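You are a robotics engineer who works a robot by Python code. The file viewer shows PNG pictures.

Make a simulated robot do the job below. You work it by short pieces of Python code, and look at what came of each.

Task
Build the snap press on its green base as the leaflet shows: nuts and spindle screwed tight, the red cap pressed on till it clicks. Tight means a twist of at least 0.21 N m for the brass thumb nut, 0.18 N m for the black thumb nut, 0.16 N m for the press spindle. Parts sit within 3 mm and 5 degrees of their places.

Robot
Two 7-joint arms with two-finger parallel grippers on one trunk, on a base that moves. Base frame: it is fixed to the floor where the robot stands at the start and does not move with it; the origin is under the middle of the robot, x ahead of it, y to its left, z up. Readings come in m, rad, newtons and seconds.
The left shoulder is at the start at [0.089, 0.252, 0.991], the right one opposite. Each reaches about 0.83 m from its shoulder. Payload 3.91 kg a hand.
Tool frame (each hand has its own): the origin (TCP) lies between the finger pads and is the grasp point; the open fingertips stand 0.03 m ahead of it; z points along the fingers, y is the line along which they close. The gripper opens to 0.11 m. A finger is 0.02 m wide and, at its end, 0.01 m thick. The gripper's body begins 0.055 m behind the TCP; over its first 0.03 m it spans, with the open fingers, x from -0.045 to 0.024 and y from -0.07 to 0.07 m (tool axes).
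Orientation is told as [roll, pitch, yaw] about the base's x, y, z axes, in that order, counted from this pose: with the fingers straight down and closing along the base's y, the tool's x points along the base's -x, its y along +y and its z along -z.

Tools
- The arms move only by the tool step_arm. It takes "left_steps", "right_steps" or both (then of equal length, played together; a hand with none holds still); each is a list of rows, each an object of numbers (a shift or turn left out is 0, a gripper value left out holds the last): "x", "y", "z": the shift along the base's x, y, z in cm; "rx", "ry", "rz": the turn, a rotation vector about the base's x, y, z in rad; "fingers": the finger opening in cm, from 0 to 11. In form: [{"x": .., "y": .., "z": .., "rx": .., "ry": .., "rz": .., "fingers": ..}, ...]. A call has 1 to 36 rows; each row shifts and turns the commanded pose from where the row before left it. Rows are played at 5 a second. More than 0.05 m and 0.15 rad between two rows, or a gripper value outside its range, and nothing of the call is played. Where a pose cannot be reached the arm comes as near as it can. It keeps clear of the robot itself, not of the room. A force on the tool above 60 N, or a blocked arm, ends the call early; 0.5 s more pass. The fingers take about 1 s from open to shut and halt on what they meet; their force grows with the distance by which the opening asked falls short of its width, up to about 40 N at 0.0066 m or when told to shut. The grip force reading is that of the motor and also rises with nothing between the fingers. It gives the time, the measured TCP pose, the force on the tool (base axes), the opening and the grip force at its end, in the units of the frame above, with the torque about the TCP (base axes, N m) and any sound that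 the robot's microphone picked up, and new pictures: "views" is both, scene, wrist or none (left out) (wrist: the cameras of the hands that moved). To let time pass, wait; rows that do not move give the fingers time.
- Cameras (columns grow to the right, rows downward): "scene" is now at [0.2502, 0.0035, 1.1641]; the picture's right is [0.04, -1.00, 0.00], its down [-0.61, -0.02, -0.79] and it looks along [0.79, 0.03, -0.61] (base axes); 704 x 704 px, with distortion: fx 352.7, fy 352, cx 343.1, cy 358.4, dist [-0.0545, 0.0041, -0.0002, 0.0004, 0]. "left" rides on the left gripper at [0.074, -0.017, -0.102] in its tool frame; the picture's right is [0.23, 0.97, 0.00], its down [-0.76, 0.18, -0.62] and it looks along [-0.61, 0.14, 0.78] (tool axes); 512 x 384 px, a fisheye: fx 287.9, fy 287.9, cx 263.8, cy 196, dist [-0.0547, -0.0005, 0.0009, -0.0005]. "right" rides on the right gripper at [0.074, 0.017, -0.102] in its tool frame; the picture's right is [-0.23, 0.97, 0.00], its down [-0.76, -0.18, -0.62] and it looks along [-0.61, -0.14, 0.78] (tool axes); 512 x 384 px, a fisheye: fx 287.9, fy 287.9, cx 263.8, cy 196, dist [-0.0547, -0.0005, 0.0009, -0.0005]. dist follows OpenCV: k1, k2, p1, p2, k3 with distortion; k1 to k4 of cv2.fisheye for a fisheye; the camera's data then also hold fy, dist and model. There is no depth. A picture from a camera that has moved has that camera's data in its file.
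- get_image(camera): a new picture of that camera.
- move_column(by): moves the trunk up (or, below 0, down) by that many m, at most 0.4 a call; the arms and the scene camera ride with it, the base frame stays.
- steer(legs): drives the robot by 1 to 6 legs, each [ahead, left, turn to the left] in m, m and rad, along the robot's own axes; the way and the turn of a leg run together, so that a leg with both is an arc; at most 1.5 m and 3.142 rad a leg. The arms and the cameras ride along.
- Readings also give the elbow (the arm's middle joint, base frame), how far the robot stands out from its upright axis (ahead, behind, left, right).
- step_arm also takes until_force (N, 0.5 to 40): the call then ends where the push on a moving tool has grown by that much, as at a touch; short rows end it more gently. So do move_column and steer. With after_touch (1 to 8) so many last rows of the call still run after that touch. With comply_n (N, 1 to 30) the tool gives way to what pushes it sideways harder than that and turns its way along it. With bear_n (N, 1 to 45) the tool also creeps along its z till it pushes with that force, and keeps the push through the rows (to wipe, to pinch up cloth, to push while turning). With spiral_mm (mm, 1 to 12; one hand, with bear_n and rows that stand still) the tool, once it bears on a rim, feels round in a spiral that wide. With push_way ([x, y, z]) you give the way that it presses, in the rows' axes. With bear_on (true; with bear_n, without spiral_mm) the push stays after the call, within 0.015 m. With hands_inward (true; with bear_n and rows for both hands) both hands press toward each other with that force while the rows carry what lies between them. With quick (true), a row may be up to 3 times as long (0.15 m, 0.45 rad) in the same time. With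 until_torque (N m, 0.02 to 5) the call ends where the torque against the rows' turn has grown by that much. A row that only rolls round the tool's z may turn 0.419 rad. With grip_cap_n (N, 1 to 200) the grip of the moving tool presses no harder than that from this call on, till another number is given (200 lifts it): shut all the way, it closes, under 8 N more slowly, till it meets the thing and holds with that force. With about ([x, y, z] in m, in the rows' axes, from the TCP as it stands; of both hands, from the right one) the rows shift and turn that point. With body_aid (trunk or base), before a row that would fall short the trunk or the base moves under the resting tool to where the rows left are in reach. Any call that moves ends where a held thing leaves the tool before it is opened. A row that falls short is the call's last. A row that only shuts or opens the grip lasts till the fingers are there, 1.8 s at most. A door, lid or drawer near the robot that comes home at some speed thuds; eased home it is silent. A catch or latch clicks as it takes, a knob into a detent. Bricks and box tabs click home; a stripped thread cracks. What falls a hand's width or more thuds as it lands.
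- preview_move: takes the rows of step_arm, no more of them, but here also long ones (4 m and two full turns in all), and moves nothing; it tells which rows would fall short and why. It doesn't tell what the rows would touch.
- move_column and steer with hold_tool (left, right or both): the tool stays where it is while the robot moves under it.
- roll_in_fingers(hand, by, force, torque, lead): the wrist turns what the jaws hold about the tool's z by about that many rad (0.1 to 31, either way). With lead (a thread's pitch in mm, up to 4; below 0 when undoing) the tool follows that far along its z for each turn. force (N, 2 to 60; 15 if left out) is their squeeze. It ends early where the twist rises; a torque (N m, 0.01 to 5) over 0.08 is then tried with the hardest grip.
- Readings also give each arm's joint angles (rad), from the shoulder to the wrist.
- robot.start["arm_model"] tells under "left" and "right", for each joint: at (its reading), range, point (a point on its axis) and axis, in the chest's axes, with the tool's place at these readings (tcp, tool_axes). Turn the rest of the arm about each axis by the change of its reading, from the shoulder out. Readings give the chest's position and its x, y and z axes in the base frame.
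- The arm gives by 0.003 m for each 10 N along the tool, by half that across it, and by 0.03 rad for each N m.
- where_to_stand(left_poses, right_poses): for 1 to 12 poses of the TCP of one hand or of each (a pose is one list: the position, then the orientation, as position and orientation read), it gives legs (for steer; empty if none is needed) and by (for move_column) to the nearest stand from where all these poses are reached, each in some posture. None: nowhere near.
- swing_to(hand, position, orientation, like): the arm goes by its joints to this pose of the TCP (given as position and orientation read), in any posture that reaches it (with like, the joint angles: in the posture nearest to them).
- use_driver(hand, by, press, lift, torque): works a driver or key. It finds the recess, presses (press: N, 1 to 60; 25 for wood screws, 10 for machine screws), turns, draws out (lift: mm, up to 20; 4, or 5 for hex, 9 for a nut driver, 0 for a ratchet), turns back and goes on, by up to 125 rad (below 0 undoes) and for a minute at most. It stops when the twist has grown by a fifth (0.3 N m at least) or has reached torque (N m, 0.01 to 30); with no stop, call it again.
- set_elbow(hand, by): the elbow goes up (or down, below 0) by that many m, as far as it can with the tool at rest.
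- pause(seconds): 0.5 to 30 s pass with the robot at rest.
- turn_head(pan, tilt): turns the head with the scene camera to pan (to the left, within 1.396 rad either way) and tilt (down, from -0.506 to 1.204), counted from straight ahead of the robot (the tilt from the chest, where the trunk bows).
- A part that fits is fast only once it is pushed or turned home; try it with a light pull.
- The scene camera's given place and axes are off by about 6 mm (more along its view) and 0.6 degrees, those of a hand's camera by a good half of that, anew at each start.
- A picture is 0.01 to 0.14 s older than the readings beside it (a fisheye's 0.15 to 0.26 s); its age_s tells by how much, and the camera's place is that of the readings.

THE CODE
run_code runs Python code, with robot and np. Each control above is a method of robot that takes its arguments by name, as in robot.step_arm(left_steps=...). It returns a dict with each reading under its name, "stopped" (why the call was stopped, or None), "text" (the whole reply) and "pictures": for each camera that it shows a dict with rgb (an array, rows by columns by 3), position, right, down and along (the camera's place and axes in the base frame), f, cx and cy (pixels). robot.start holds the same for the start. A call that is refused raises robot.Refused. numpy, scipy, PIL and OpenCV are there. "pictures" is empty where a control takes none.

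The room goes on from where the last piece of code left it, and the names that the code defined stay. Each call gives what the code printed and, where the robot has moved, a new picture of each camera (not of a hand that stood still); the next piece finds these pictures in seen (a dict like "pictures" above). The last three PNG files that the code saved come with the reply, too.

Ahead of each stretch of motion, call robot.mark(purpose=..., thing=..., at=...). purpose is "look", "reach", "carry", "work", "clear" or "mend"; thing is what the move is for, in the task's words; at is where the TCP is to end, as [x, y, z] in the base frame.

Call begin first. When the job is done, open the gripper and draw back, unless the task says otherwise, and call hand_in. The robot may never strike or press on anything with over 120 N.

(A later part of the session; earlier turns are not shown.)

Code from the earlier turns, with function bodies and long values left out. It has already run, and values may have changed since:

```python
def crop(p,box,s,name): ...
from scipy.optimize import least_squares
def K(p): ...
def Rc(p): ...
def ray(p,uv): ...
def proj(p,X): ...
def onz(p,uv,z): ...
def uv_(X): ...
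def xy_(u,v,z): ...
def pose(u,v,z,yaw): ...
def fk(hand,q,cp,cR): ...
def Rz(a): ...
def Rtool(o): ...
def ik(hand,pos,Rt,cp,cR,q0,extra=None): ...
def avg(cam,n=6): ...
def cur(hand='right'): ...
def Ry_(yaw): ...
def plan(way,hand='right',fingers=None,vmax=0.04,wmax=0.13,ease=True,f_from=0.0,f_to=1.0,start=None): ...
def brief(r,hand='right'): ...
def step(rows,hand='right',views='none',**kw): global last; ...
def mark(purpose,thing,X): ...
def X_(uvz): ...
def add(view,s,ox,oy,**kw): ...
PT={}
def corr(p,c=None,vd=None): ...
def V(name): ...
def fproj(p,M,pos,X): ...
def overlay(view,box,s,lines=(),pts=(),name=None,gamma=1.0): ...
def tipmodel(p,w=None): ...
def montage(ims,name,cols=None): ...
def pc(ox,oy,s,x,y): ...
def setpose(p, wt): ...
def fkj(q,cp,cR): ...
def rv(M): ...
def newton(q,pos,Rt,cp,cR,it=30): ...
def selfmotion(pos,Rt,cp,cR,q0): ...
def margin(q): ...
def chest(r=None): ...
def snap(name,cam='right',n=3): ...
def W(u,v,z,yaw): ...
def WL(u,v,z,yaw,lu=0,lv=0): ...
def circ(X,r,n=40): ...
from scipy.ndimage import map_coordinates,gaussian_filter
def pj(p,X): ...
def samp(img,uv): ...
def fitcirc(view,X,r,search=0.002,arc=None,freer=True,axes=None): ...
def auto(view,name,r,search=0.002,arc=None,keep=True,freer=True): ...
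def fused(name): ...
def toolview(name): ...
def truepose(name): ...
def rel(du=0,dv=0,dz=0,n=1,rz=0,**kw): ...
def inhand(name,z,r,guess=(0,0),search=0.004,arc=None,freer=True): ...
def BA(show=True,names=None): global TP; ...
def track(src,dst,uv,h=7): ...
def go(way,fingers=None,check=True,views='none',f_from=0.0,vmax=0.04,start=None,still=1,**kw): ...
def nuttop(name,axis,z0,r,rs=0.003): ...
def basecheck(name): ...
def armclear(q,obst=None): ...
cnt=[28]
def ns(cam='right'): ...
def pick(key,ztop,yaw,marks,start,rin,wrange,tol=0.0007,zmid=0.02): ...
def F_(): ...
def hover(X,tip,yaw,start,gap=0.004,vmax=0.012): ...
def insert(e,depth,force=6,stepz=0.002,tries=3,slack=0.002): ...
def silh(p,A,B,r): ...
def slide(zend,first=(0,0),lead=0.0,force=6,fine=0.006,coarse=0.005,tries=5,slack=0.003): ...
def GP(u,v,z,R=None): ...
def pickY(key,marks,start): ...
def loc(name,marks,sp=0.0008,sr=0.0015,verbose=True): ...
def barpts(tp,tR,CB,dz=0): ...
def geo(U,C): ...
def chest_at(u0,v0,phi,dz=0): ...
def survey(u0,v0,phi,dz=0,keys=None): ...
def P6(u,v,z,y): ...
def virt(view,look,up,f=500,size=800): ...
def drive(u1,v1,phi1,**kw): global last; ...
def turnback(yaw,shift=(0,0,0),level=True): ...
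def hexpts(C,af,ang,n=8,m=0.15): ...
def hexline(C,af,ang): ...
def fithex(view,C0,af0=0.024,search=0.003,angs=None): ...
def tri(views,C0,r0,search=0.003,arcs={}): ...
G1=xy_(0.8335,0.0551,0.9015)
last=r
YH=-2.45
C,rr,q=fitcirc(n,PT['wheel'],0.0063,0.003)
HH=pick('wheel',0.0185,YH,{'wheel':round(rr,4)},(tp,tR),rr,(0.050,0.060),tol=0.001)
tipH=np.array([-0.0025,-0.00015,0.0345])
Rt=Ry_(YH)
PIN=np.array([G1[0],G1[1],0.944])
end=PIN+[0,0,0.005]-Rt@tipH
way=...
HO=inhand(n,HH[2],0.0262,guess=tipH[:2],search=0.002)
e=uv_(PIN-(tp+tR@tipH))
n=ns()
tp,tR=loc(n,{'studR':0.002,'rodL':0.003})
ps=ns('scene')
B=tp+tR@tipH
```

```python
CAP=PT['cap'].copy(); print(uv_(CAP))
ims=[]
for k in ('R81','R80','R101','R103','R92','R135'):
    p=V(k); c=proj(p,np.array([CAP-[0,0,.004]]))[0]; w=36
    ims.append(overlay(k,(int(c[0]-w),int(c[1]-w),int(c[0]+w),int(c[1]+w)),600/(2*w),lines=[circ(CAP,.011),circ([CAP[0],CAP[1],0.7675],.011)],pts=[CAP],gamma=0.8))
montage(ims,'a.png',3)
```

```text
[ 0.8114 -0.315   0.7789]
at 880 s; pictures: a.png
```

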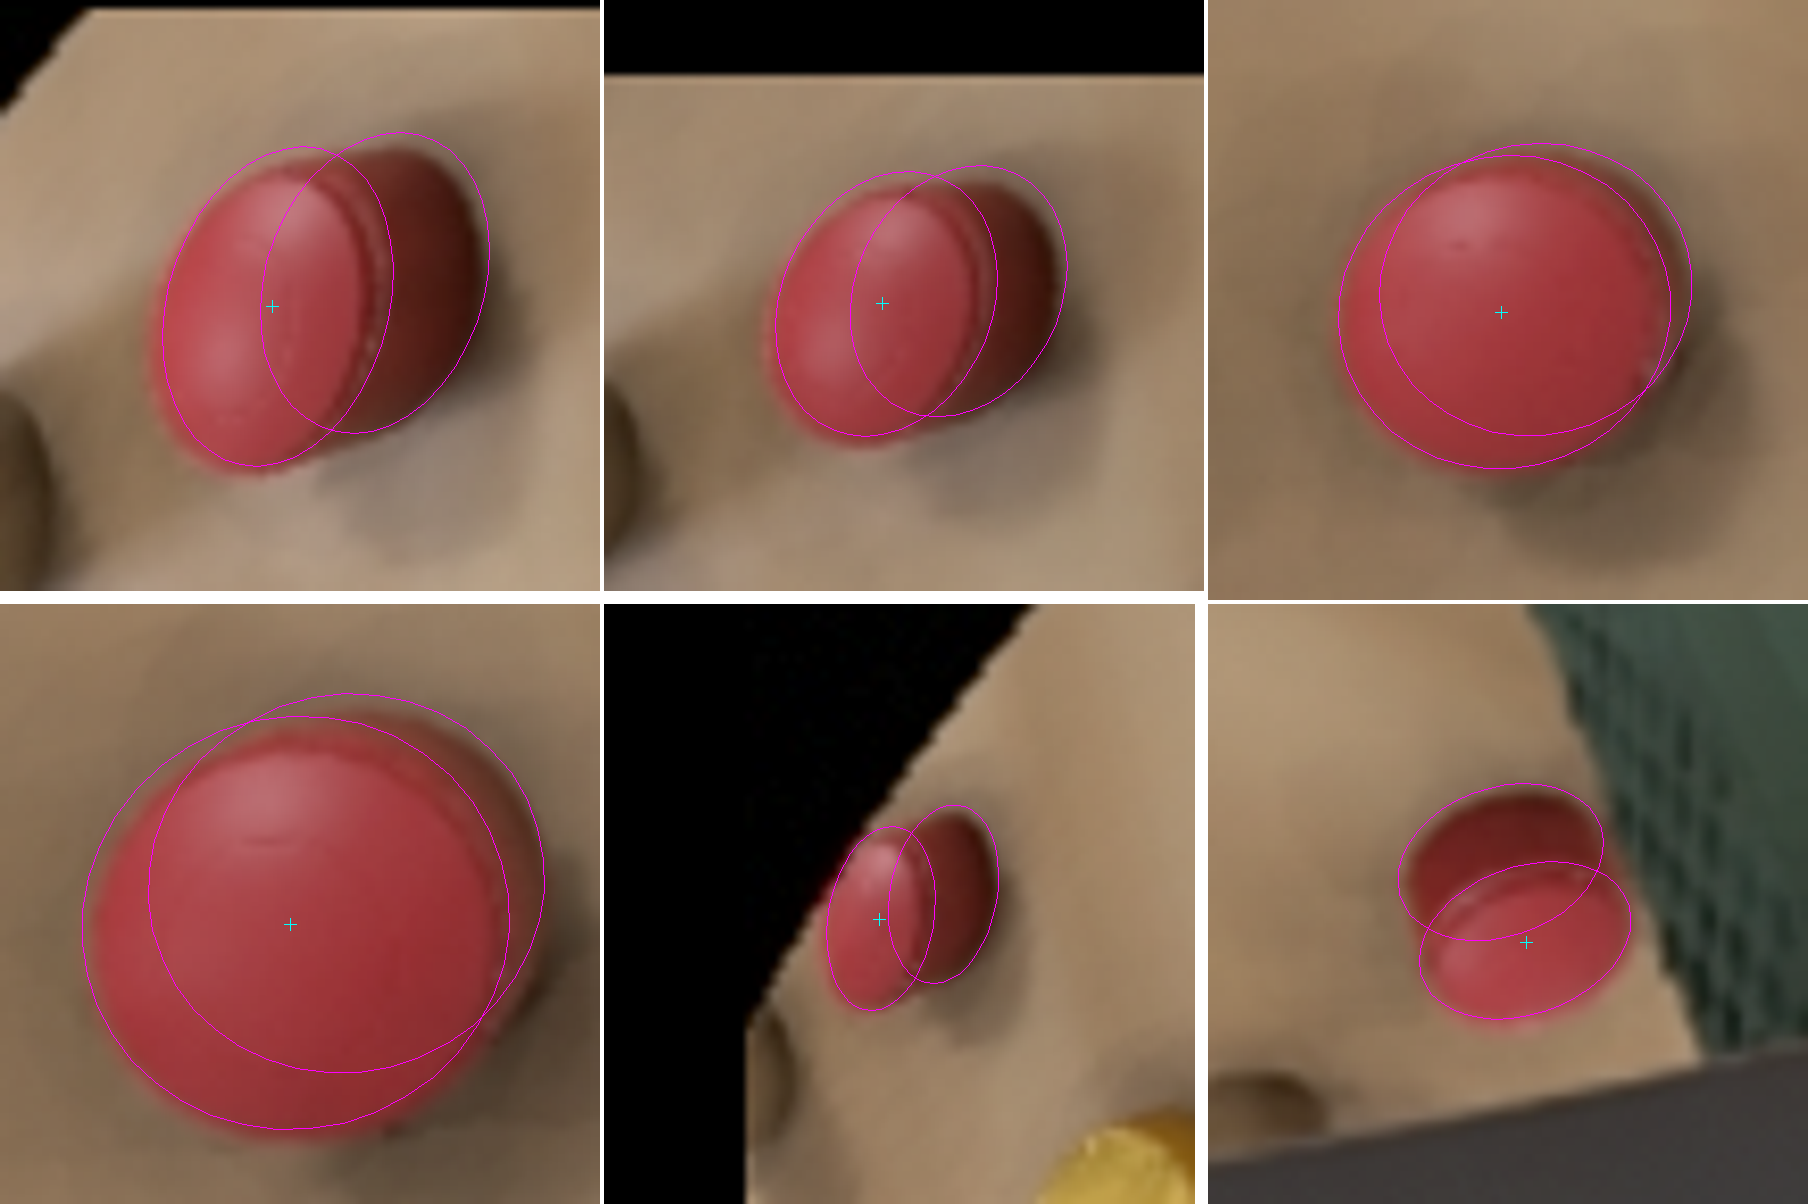

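```python
from scipy.spatial import ConvexHull
import cv2
def redcontour(p,c,w=34):
    a=p['rgb'].astype(float); x0,y0=max(0,int(c[0]-w)),max(0,int(c[1]-w)); s=a[y0:int(c[1]+w),x0:int(c[0]+w)]
    f=(s[...,0]-s[...,1])/(s[...,0]+s[...,1]+8); f=cv2.resize(gaussian_filter(f,0.5),None,fx=6,fy=6,interpolation=cv2.INTER_CUBIC)
    hi=np.median(f[f>0.3]); lo=np.median(f[f<0.25]); m=(f>(hi+lo)/2).astype(np.uint8)
    cs=max(cv2.findContours(m,cv2.RETR_EXTERNAL,cv2.CHAIN_APPROX_NONE)[0],key=cv2.contourArea)[:,0,:].astype(float)
    return (cs[::8]+0.5)/6-0.5+[x0,y0]
def capmodel(B,up,r,h,d,ax=np.eye(3)[:2]):
    a=np.linspace(0,2*np.pi,48,endpoint=False); E=np.c_[np.cos(a),np.sin(a)]@ax
    return np.vstack([B+E*r,B+up*h+E*r]+[B+up*(h+d*np.sin(t))+E*r*0.97*np.cos(t) for t in (0.3,0.7,1.1,1.5)])
def hulld(p,P,cs):
    H=ConvexHull(proj(p,P)); return (cs@H.equations[:,:2].T+H.equations[:,2]).max(1)
vs=['R81','R80','R101','R103','R135']; CS={k:redcontour(V(k),proj(V(k),np.array([CAP-[0,0,.004]]))[0]) for k in vs}
def f(x): return np.concatenate([hulld(V(k),capmodel(np.array([x[0],x[1],0.7675]),np.array([0,0,1.]),*x[2:5]),CS[k]-x[5+2*i:7+2*i]) for i,k in enumerate(vs)]+[x[5:]*1.5])
s=least_squares(f,np.r_[CAP[0],CAP[1],0.0107,0.012,0.003,np.zeros(10)],x_scale=np.r_[[0.001]*5,[1]*10],diff_step=None,loss='soft_l1',f_scale=0.5)
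print(uv_([s.x[0],s.x[1],0]),s.x[2:5]*1000,s.x[5:].round(1),np.sqrt((s.fun**2).mean()))
CAPB=np.array([s.x[0],s.x[1],0.7675]); cr,ch,cd=s.x[2:5]
```

```text
[ 0.811  -0.3159  0.    ] [10.6907 11.2425  5.7109] [-0.8 -0.1 -0.9  0.2 -0.7 -0.5  0.3  0.1 -0.1 -0.1] 0.4314459077597627
at 880 s; pictures: none, as the robot has not moved
```

```python
mark('clear','handwheel',xy_(0.836,0.056,0.985))
step([dict(fingers=6.5)])
X=uv_(CAPB); mark('reach','red cap',xy_(X[0],X[1],0.8005))
go([W(0.836,0.056,0.985,YH),W(0.83,-0.04,0.985,YH),W(X[0]+0.002,X[1]+0.04,0.89,YH),W(X[0],X[1],0.826,YH)],fingers=3.2,f_from=0.35,vmax=0.035,still=2)
def capfit(view,B0,up,ax=np.eye(3)[:2],keep=None):
    p=V(view) if isinstance(view,str) else view; cs=redcontour(p,proj(p,np.array([B0+up*0.008]))[0],36)
    if keep is not None: cs=cs[keep(cs)]
    s=least_squares(lambda x: hulld(p,capmodel(B0+x@ax,up,cr,ch,cd*0.8,ax),cs),np.zeros(2),x_scale=0.001,loss='soft_l1',f_scale=0.4)
    print('  cap fit rms %.2f'%np.sqrt((s.fun**2).mean())); return B0+s.x@ax
n=ns(); tp,tR=truepose(n); B=capfit(n,CAPB,np.array([0,0,1.])); print(uv_(B),uv_(tp))
overlay(n,(190,70,350,200),9,lines=[circ(B,cr),circ(B+[0,0,ch],cr)],name='a.png');
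```

```text
t 880.5 uvz [0.8353 0.0571 0.9493] ori [ 0.001  0.003 -2.448] F(uvz) [ 0.5 -0.7  0. ] T [-0.01  0.02 -0.01] w 0.0645 gf 0.0
   q [1.984, 0.904, -1.3, 1.627, -1.63, 1.759, 0.606] elbow [ 0.73  -0.226  1.086] chest z 1.1092 stopped: None
   >> right joints allow a turn about the tool's z of: [2.443, -3.491]
t 884.2 uvz [ 0.814  -0.3154  0.8264] ori [-0.002 -0.004 -2.448] F(uvz) [-0.   0.5 -0.7] T [ 0.    0.02 -0.05] w 0.0316 gf 0.1
   q [1.702, 1.785, -1.511, 1.77, -1.552, 1.243, -0.119] elbow [ 0.554 -0.449  1.117] chest z 1.1092 stopped: None
   >> right joints allow a turn about the tool's z of: [2.967, -2.793]
  cap fit rms 0.32
[ 0.8107 -0.3158  0.7675] [ 0.8138 -0.3157  0.8262]
at 884 s; pictures: scene, right, a.png
```

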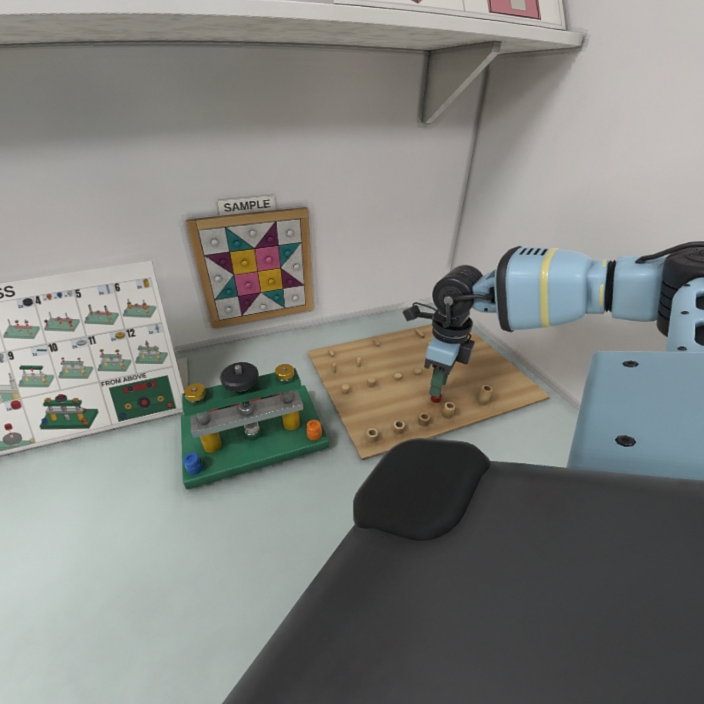

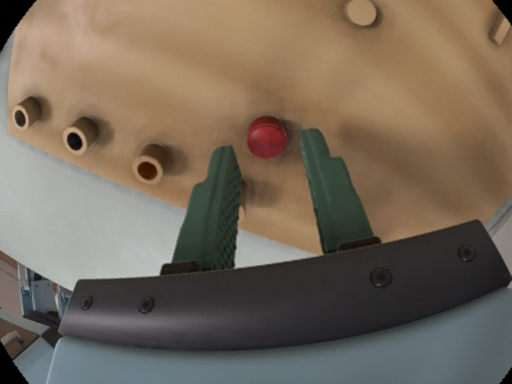

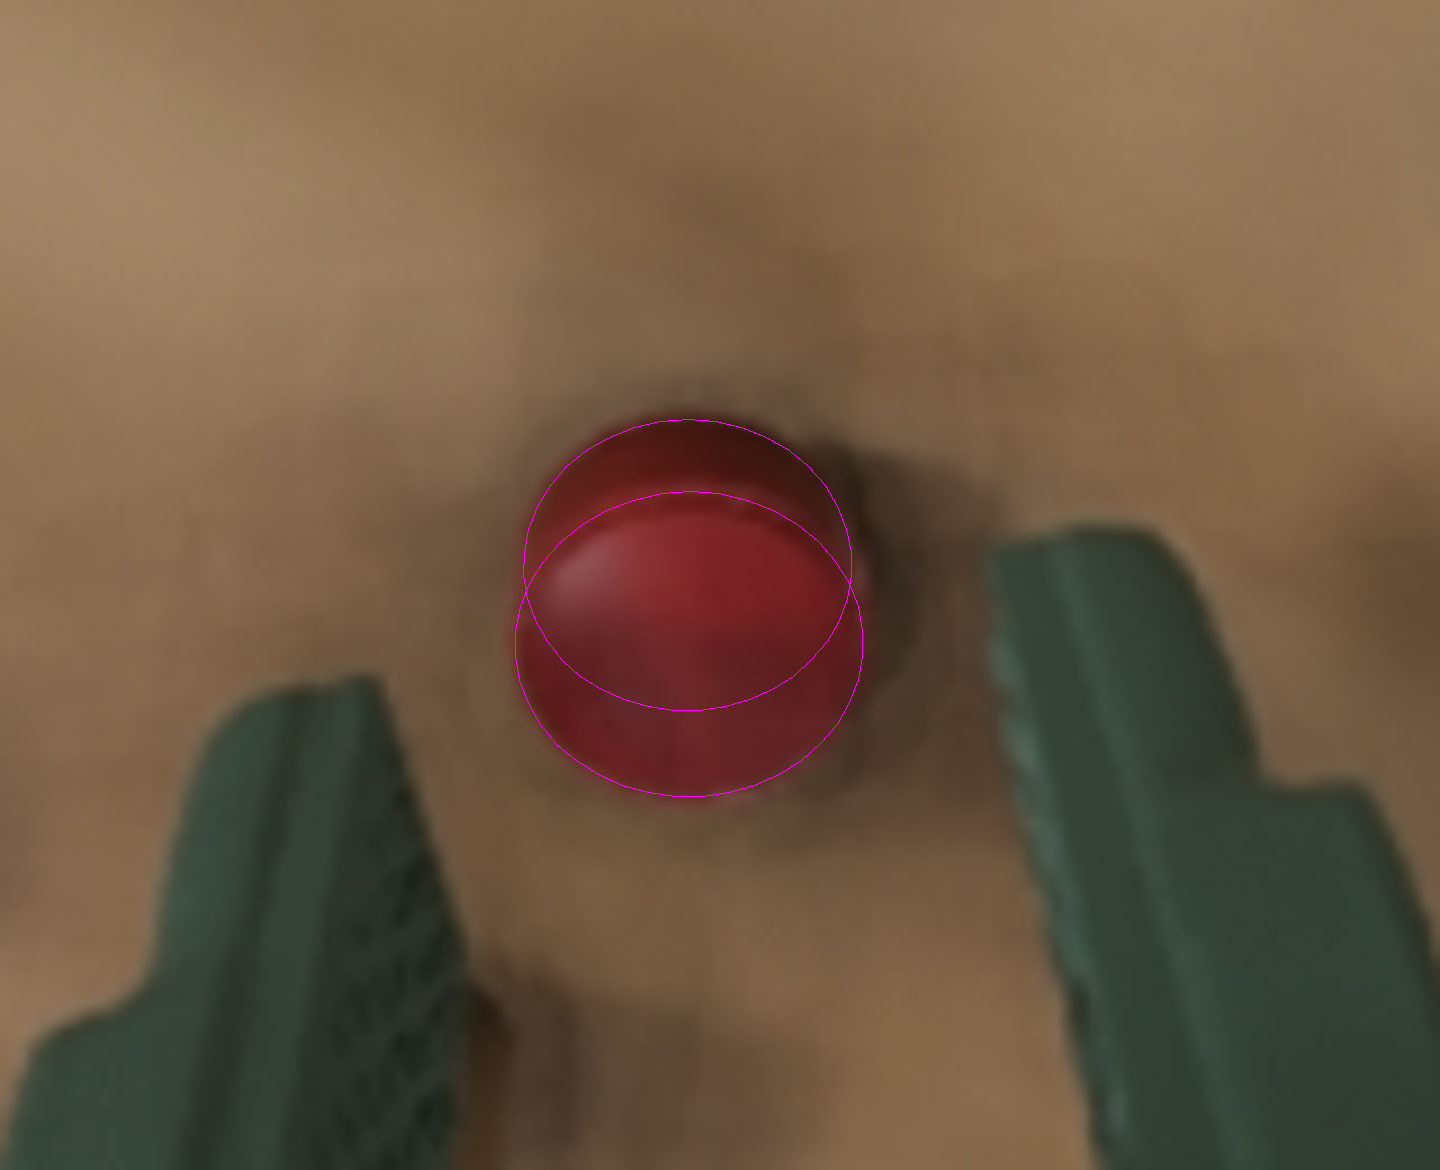

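```python
e=uv_(B+[0,0,0.0333]-tp); print(e)
r=step(rel(e[0]*0.6,e[1]*0.6,-0.008,n=1)+rel(dz=e[2]+0.008,n=3)+[dict()],until_force=6)
assert not r['stopped']
n=ns(); tp,tR=truepose(n); B=capfit(n,B,np.array([0,0,1.])); e=uv_(B-(tp+tR@[0,0,0.0333])); print('trim',(e*1000).round(1))
r=step((rel(*(e*0.7))+[dict()] if np.abs(e).max()>0.0011 else [])+[dict(fingers=0.0)])
n=ns(); tp,tR=truepose(n); zb=tp[2]-0.7675
tv=toolview(n); tipC=capfit(tv,np.array([0,0,zb]),np.array([0,0,-1.])); print(tipC*1000)
overlay(tv,(190,90,350,220),9,lines=[circ(tipC,cr),circ(tipC-[0,0,ch],cr)],name='a.png');
```

```text
[-0.0031 -0.     -0.0254]
t 885.6 uvz [ 0.8102 -0.3151  0.7995] ori [ 0.001 -0.007 -2.449] F(uvz) [-0.9 -0.3 -0.6] T [ 0.01 -0.03  0.01] w 0.0316 gf 0.0
   q [1.662, 1.763, -1.555, 1.758, -1.566, 1.162, -0.108] elbow [ 0.559 -0.447  1.116] chest z 1.1092 stopped: None
   >> right joints allow a turn about the tool's z of: [2.967, -2.793]
  cap fit rms 0.57
trim [ 0.7 -0.3  2.2]
t 886.6 uvz [ 0.8102 -0.3153  0.8014] ori [ 0.001 -0.005 -2.449] F(uvz) [ 0.7 -0.9  0.3] T [-0.03 -0.02  0.  ] w 0.0205 gf 39.7
   q [1.663, 1.768, -1.552, 1.759, -1.564, 1.166, -0.11] elbow [ 0.561 -0.445  1.114] chest z 1.1092 stopped: None
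   >> right joints allow a turn about the tool's z of: [2.967, -2.793]
  cap fit rms 0.65
[ 0.5159 -0.5356 33.6837]
at 887 s; pictures: scene, right, a.png
```

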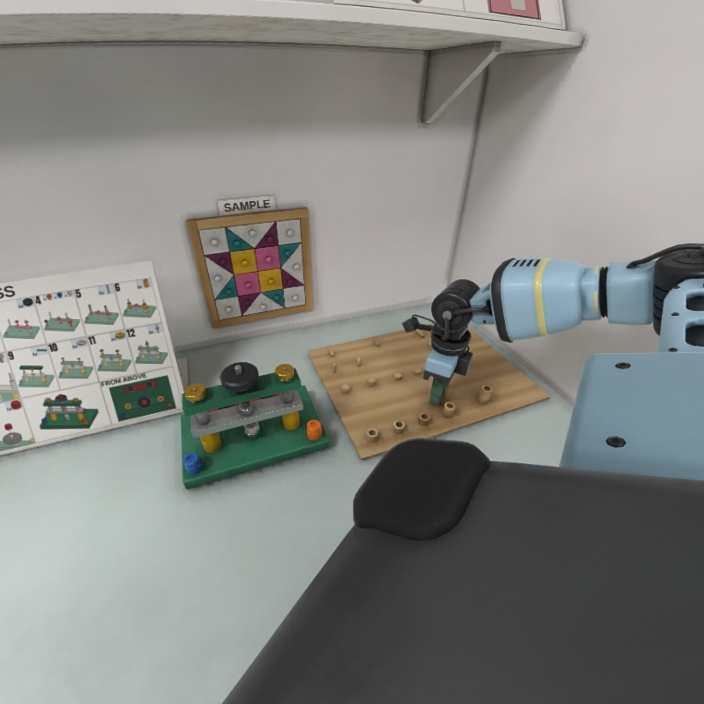

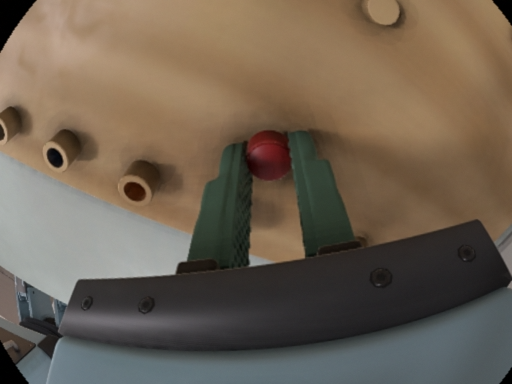

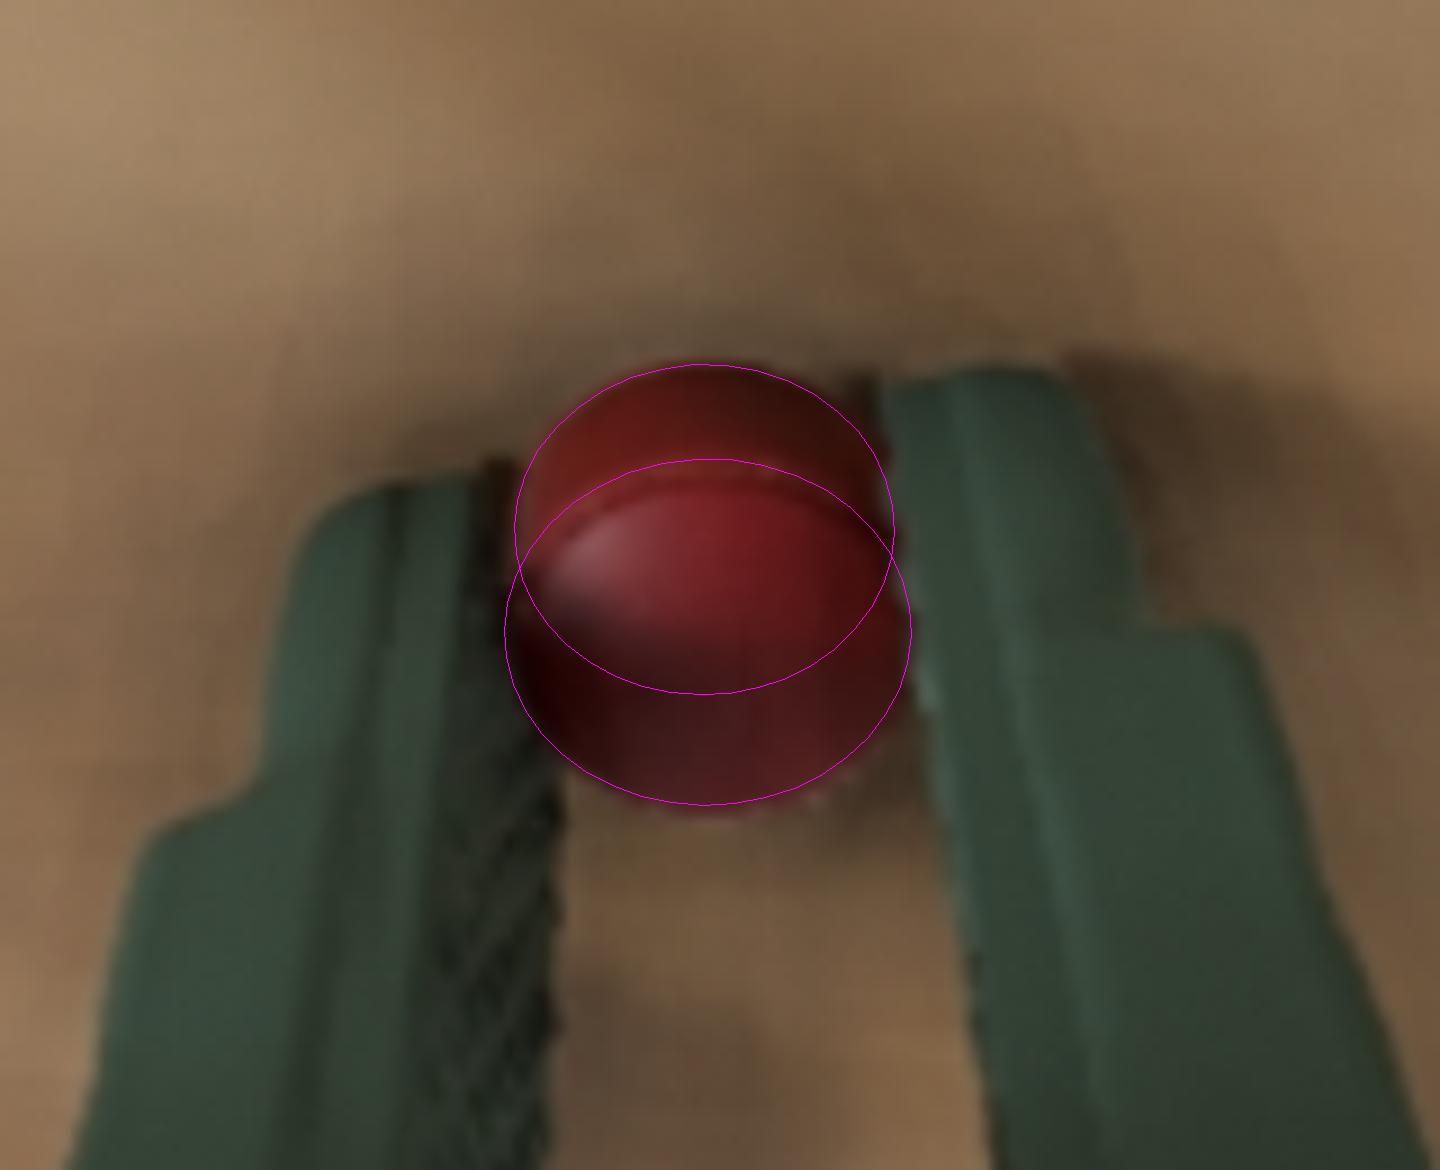

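```python
tipC=np.array([0.0005,-0.0002,0.0337]); Rt=Ry_(YH)
end=PIN+[0,0,0.005]-Rt@tipC
mark('carry','red cap',[end[0],end[1],0.966])
way=[(tp+xy_(0.001,0.002,0.04),tR),W(0.82,-0.22,0.915,YH),W(0.83,-0.06,0.982,YH),W(0.833,0.025,0.995,YH),(end+xy_(0,-0.004,0.007),Rt),(end,Rt)]
go(way,start=(tp,tR),vmax=0.035,still=2)
n=ns(); tp,tR=loc(n,{'studR':0.002,'rodL':0.003}); ps=ns('scene')
tv=toolview(n); print(capfit(tv,tipC,np.array([0,0,-1.]))*1000)
e=uv_(PIN-(tp+tR@tipC)); print('err',(e*1000).round(1)); B=tp+tR@tipC
montage([overlay(n,(215,85,325,200),8,lines=[circ(PIN-[0,0,.0134],.005),circ(PIN-[0,0,.0134],.0262),circ(B,cr)],gamma=0.6),overlay(ps,(195,320,290,415),9,lines=[circ(B,cr),circ(PIN,.0038)])],'a.png')
```

```text
t 890.1 uvz [0.8338 0.0539 0.9831] ori [-0.002  0.004 -2.451] F(uvz) [ 0.2 -0.6  0.2] T [-0.05 -0.    0.  ] w 0.0205 gf 40.4
   q [2.042, 0.901, -1.272, 1.621, -1.59, 1.826, 0.611] elbow [ 0.727 -0.224  1.096] chest z 1.107 stopped: None
   >> right joints allow a turn about the tool's z of: [2.269, -3.491]
   studR r 1.83 q 0.53 [0.3 0.8] 
   rodL r 2.98 q 0.64 [0.5 0.7] 
loc R146 [0.8342 0.0535 0.983 ] [-0.0019  0.0036 -2.4507] res [ 0.1 -0.   0.1  0.1]
  cap fit rms 1.09
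[ 1.5158 -0.4038 33.7   ]
err [-1.   1.  -5.3]
at 890 s; pictures: scene, right, a.png
```

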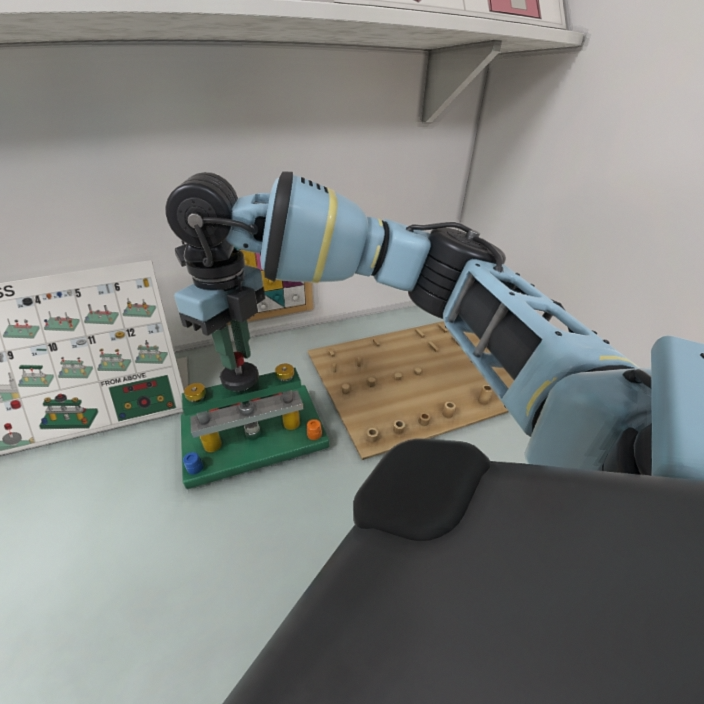

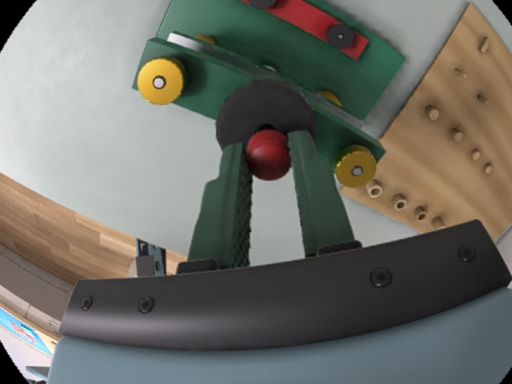

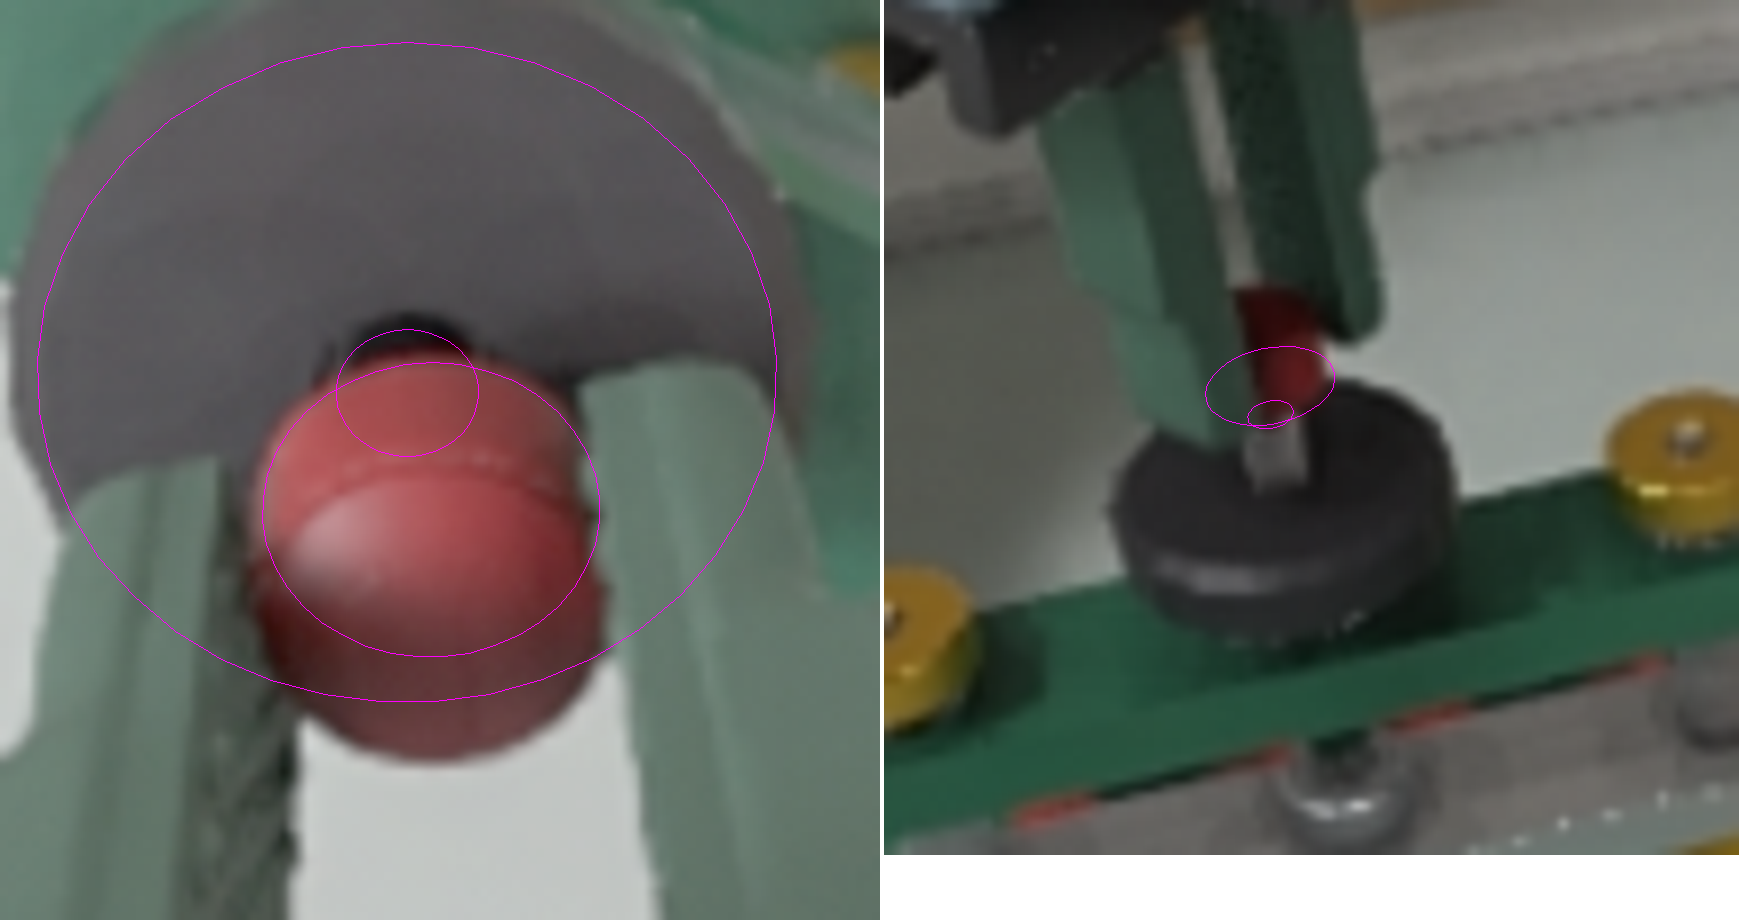

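```python
r=step(rel(-0.0008,0.0008,-0.001)+[dict()]+rel(dz=-0.019,n=12),until_force=5)
n=ns(); tp,tR=loc(n,{'studR':0.002,'rodL':0.003}); ps=ns('scene')
B=tp+tR@tipC; print('cap rim',uv_(B),'err',(uv_(PIN-B)*1000).round(1))
montage([overlay(n,(215,85,325,200),8,lines=[circ(B,cr)],gamma=0.6),overlay(ps,(195,320,290,415),9)],'a.png')
```

```text
t 893.6 uvz [0.8336 0.0551 0.9665] ori [-0.002  0.004 -2.451] F(uvz) [ 0.  -0.5  0.6] T [ 0.    0.02 -0.02] w 0.0205 gf 39.9
   q [2.012, 0.908, -1.279, 1.634, -1.607, 1.796, 0.614] elbow [ 0.725 -0.227  1.089] chest z 1.107 stopped: stopped in row 14 (right hand): the force on the tool changed by as much as was asked; the commanded pose now lies on the row's line, as far along as the tool got
   >> right joints allow a turn about the tool's z of: [2.269, -3.491]
   >> stopped in row 14 (right hand): the force on the tool changed by as much as was asked; the commanded pose now lies on the row's line, as far along as the tool got
   studR r 1.92 q 0.52 [0.1 0.4] 
   rodL r 3.04 q 0.65 [0.6 0.2] 
loc R148 [0.8333 0.0545 0.9668] [-0.0021  0.004  -2.4496] res [ 0.1 -0.2 -0.   0.2]
cap rim [0.8336 0.0551 0.9331] err [-0.1 -0.  10.9]
at 894 s; pictures: scene, right, a.png
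```

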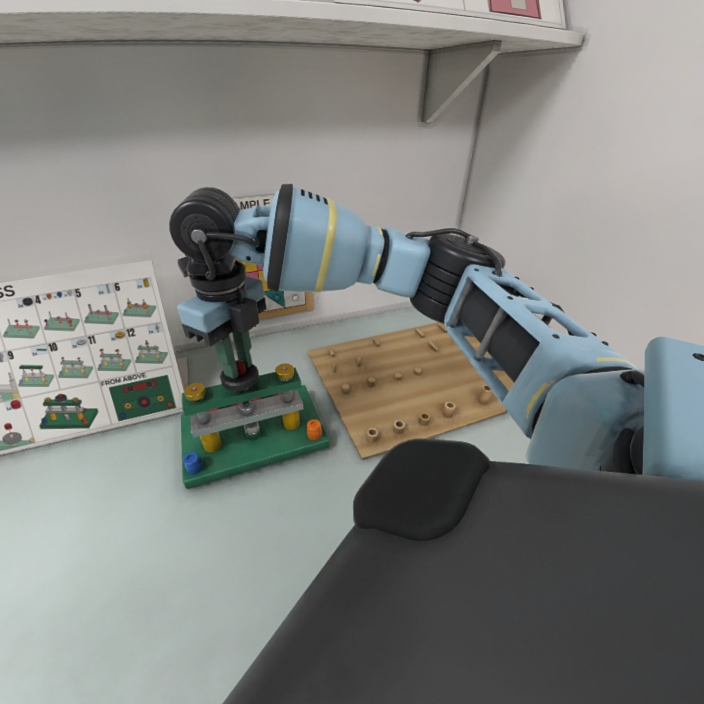

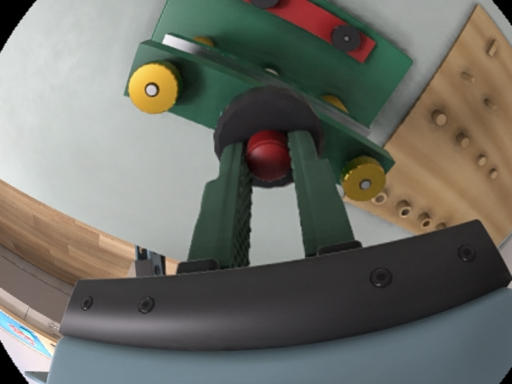

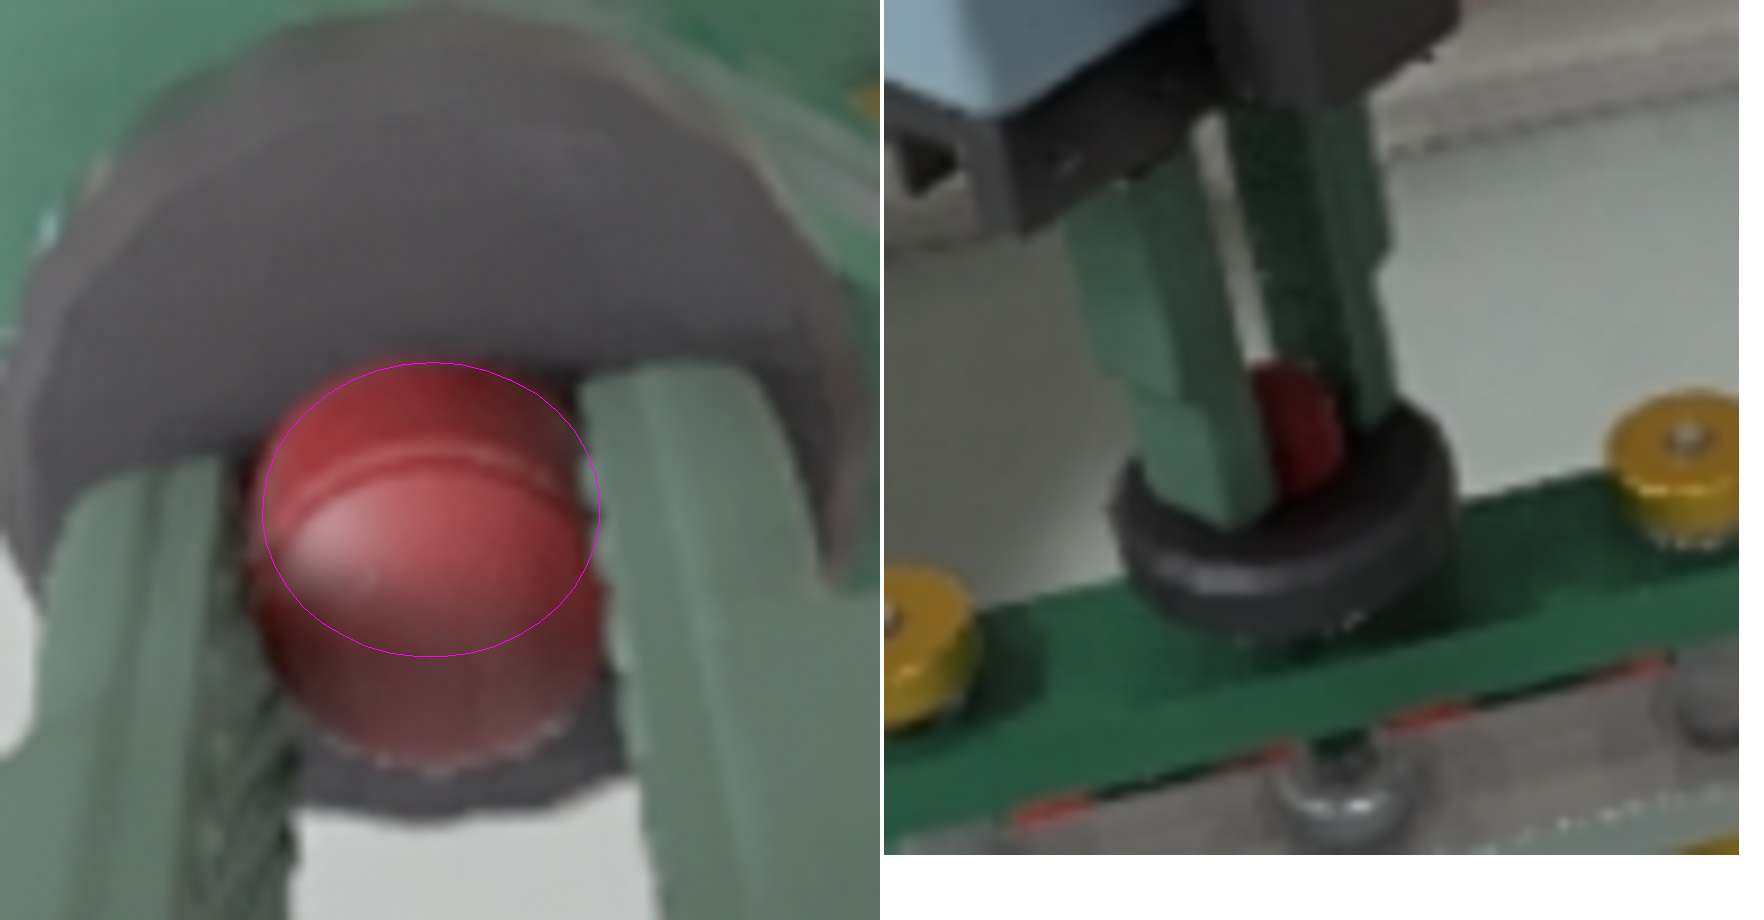

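```python
mark('work','red cap',[PIN[0],PIN[1],0.964])
r=step(rel(dz=-0.013,n=13),until_force=28)
print([k for k in r.keys() if 'sound' in k or 'heard' in k or 'micro' in k])
n=ns(); tp,tR=loc(n,{'studR':0.002,'rodL':0.003}); ps=ns('scene')
B=tp+tR@tipC; print('cap rim',uv_(B))
montage([overlay(n,(215,85,325,200),8,lines=[circ(B,cr)],gamma=0.6),overlay(ps,(195,320,290,415),9)],'a.png')
```

```text
t 896.4 uvz [0.8331 0.0544 0.9661] ori [ 0.001  0.011 -2.45 ] F(uvz) [-0.4 -5.1 23.5] T [-0.18  0.04  0.02] w 0.0205 gf 40.1
   q [2.005, 0.908, -1.278, 1.635, -1.614, 1.791, 0.614] elbow [ 0.722 -0.229  1.085] chest z 1.107 stopped: None
   >> right joints allow a turn about the tool's z of: [2.269, -3.491]
   >> heard: snap
['heard']
   studR r 1.91 q 0.51 [ 0.2 -0.1] 
   rodL r 3.05 q 0.66 [ 0.1 -0.1] 
loc R150 [0.8327 0.0542 0.9659] [ 0.      0.0105 -2.4499] res [-0.   0.1 -0.  -0. ]
cap rim [0.8332 0.0549 0.9322]
at 896 s; pictures: scene, a.png
```

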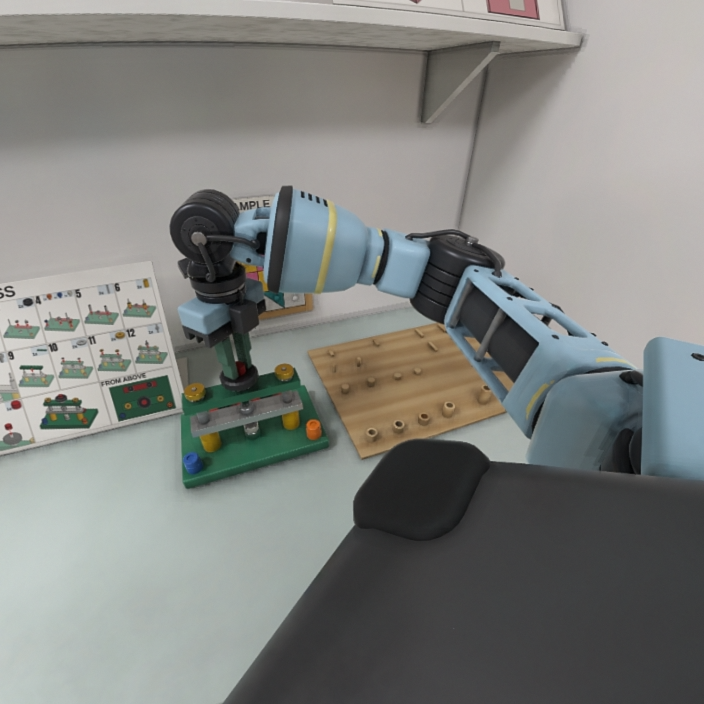

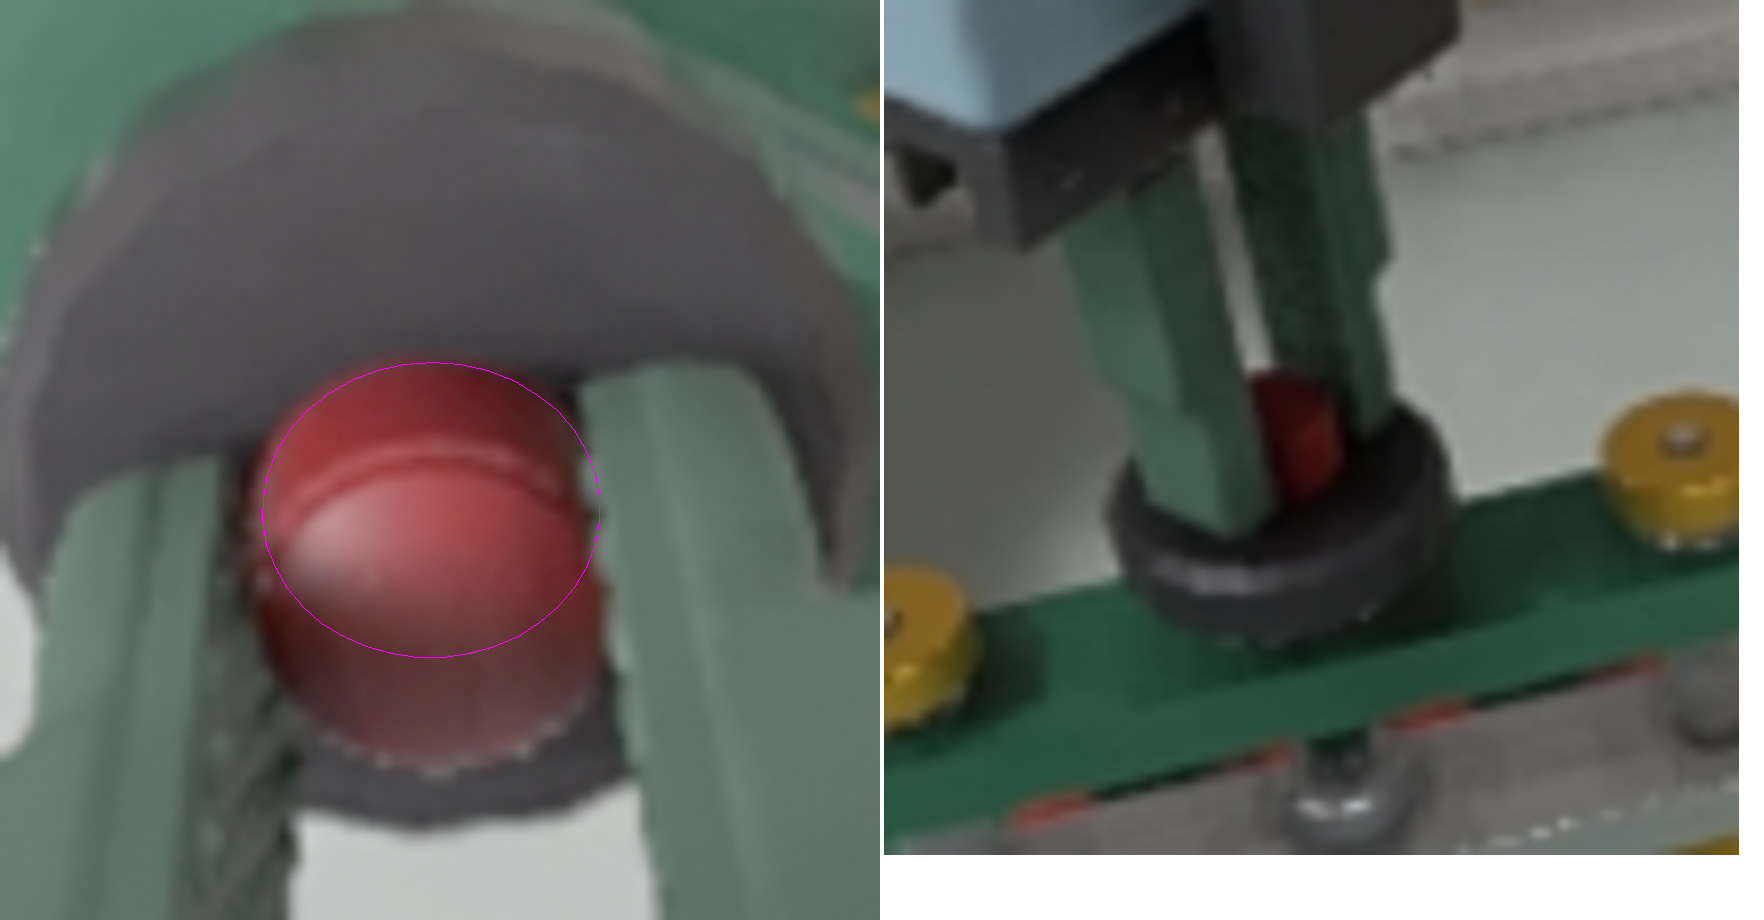

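```python
r=step(rel(dz=0.0115,n=4)+[dict(),dict(),dict()])
f0=F_()[2]; dz=min(0.004,max(0.0008,(f0+4.0)/1900))
r=step(rel(dz=dz,n=3)+[dict(),dict(),dict()])
n=ns(); tp,tR=loc(n,{'studR':0.002,'rodL':0.003}); print('cap rim',uv_(tp+tR@tipC))
```

```text
t 897.9 uvz [0.8333 0.0544 0.9661] ori [-0.003  0.006 -2.451] F(uvz) [0.7 0.9 1.9] T [-0.04 -0.    0.01] w 0.0205 gf 39.8
   q [2.007, 0.908, -1.276, 1.637, -1.611, 1.796, 0.616] elbow [ 0.722 -0.229  1.085] chest z 1.1072 stopped: None
   >> right joints allow a turn about the tool's z of: [2.269, -3.491]
t 899.2 uvz [0.8333 0.0546 0.9661] ori [-0.001  0.001 -2.451] F(uvz) [-1.6 -2.6 -4.5] T [-0.1  -0.04  0.  ] w 0.0205 gf 39.9
   q [2.009, 0.904, -1.276, 1.632, -1.611, 1.801, 0.616] elbow [ 0.724 -0.227  1.089] chest z 1.1072 stopped: None
   >> right joints allow a turn about the tool's z of: [2.269, -3.491]
   studR r 1.94 q 0.52 [ 0.2 -0.4] 
   rodL r 3.08 q 0.65 [ 0.2 -0.3] 
loc R152 [0.8331 0.0543 0.9661] [-0.0006  0.0006 -2.4502] res [-0.1 -0.1 -0.   0.1]
cap rim [0.8334 0.0548 0.9324]
at 899 s; pictures: scene
```

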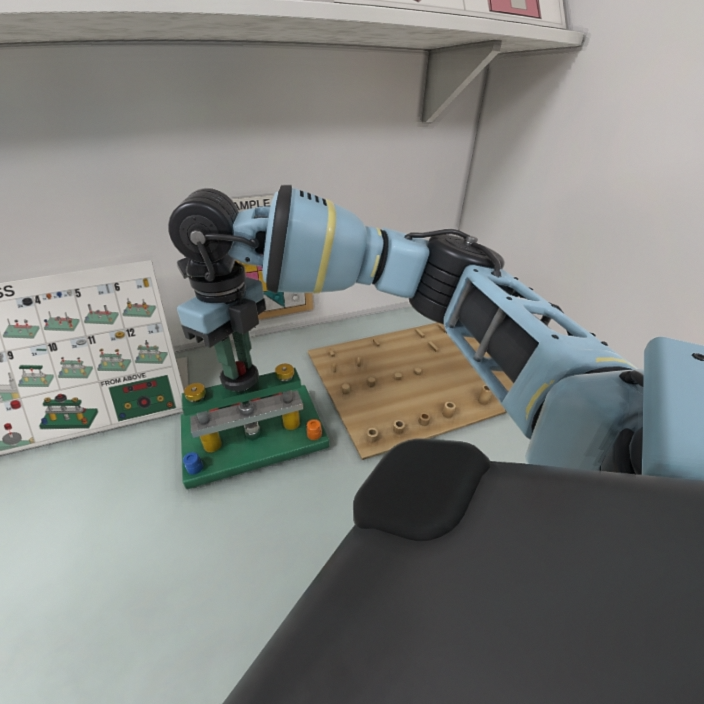

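```python
mark('clear','red cap',xy_(0.76,-0.16,1.0))
step(rel(dz=-0.002)+[dict(fingers=6.0)])
go([W(0.833,0.054,1.0,YH),W(0.80,-0.05,1.01,YH),W(0.76,-0.16,1.0,YH)],fingers=8.0,f_from=0.4,vmax=0.035,still=2)
print(armclear(last['right_joint angles']))
n=ns(); ps=ns('scene')
overlay(ps,(0,340,345,500),5.4,name='a.png'); 
overlay(ps,(170,345,340,500),10,name='b.png',gamma=0.85);
overlay(n,(0,0,300,250),6,name='c.png',gamma=0.85);
```

```text
t 900.1 uvz [0.8328 0.0563 0.9674] ori [ 0.    -0.001 -2.448] F(uvz) [ 0.2  0.5 -0.9] T [-0.01  0.    0.03] w 0.0603 gf 0.1
   q [2.011, 0.901, -1.276, 1.628, -1.611, 1.803, 0.614] elbow [ 0.726 -0.226  1.087] chest z 1.1072 stopped: None
   >> right joints allow a turn about the tool's z of: [2.269, -3.491]
t 902.6 uvz [ 0.7584 -0.1606  0.9995] ori [ 0.002  0.001 -2.448] F(uvz) [-0.3  0.2  0.3] T [ 0.01  0.01 -0.05] w 0.0802 gf 0.0
   q [2.014, 1.588, -1.206, 2.107, -1.421, 1.817, 0.436] elbow [ 0.604 -0.415  1.11 ] chest z 1.1094 stopped: None
   >> right joints allow a turn about the tool's z of: [2.443, -3.316]
({'rodR': np.float64(0.26), 'rodL': np.float64(0.344), 'tube1': np.float64(0.327), 'yel1': np.float64(0.309), 'spT': np.float64(0.241)}, np.float64(0.105))
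at 903 s; pictures: scene, right, a.png, b.png, c.png
```

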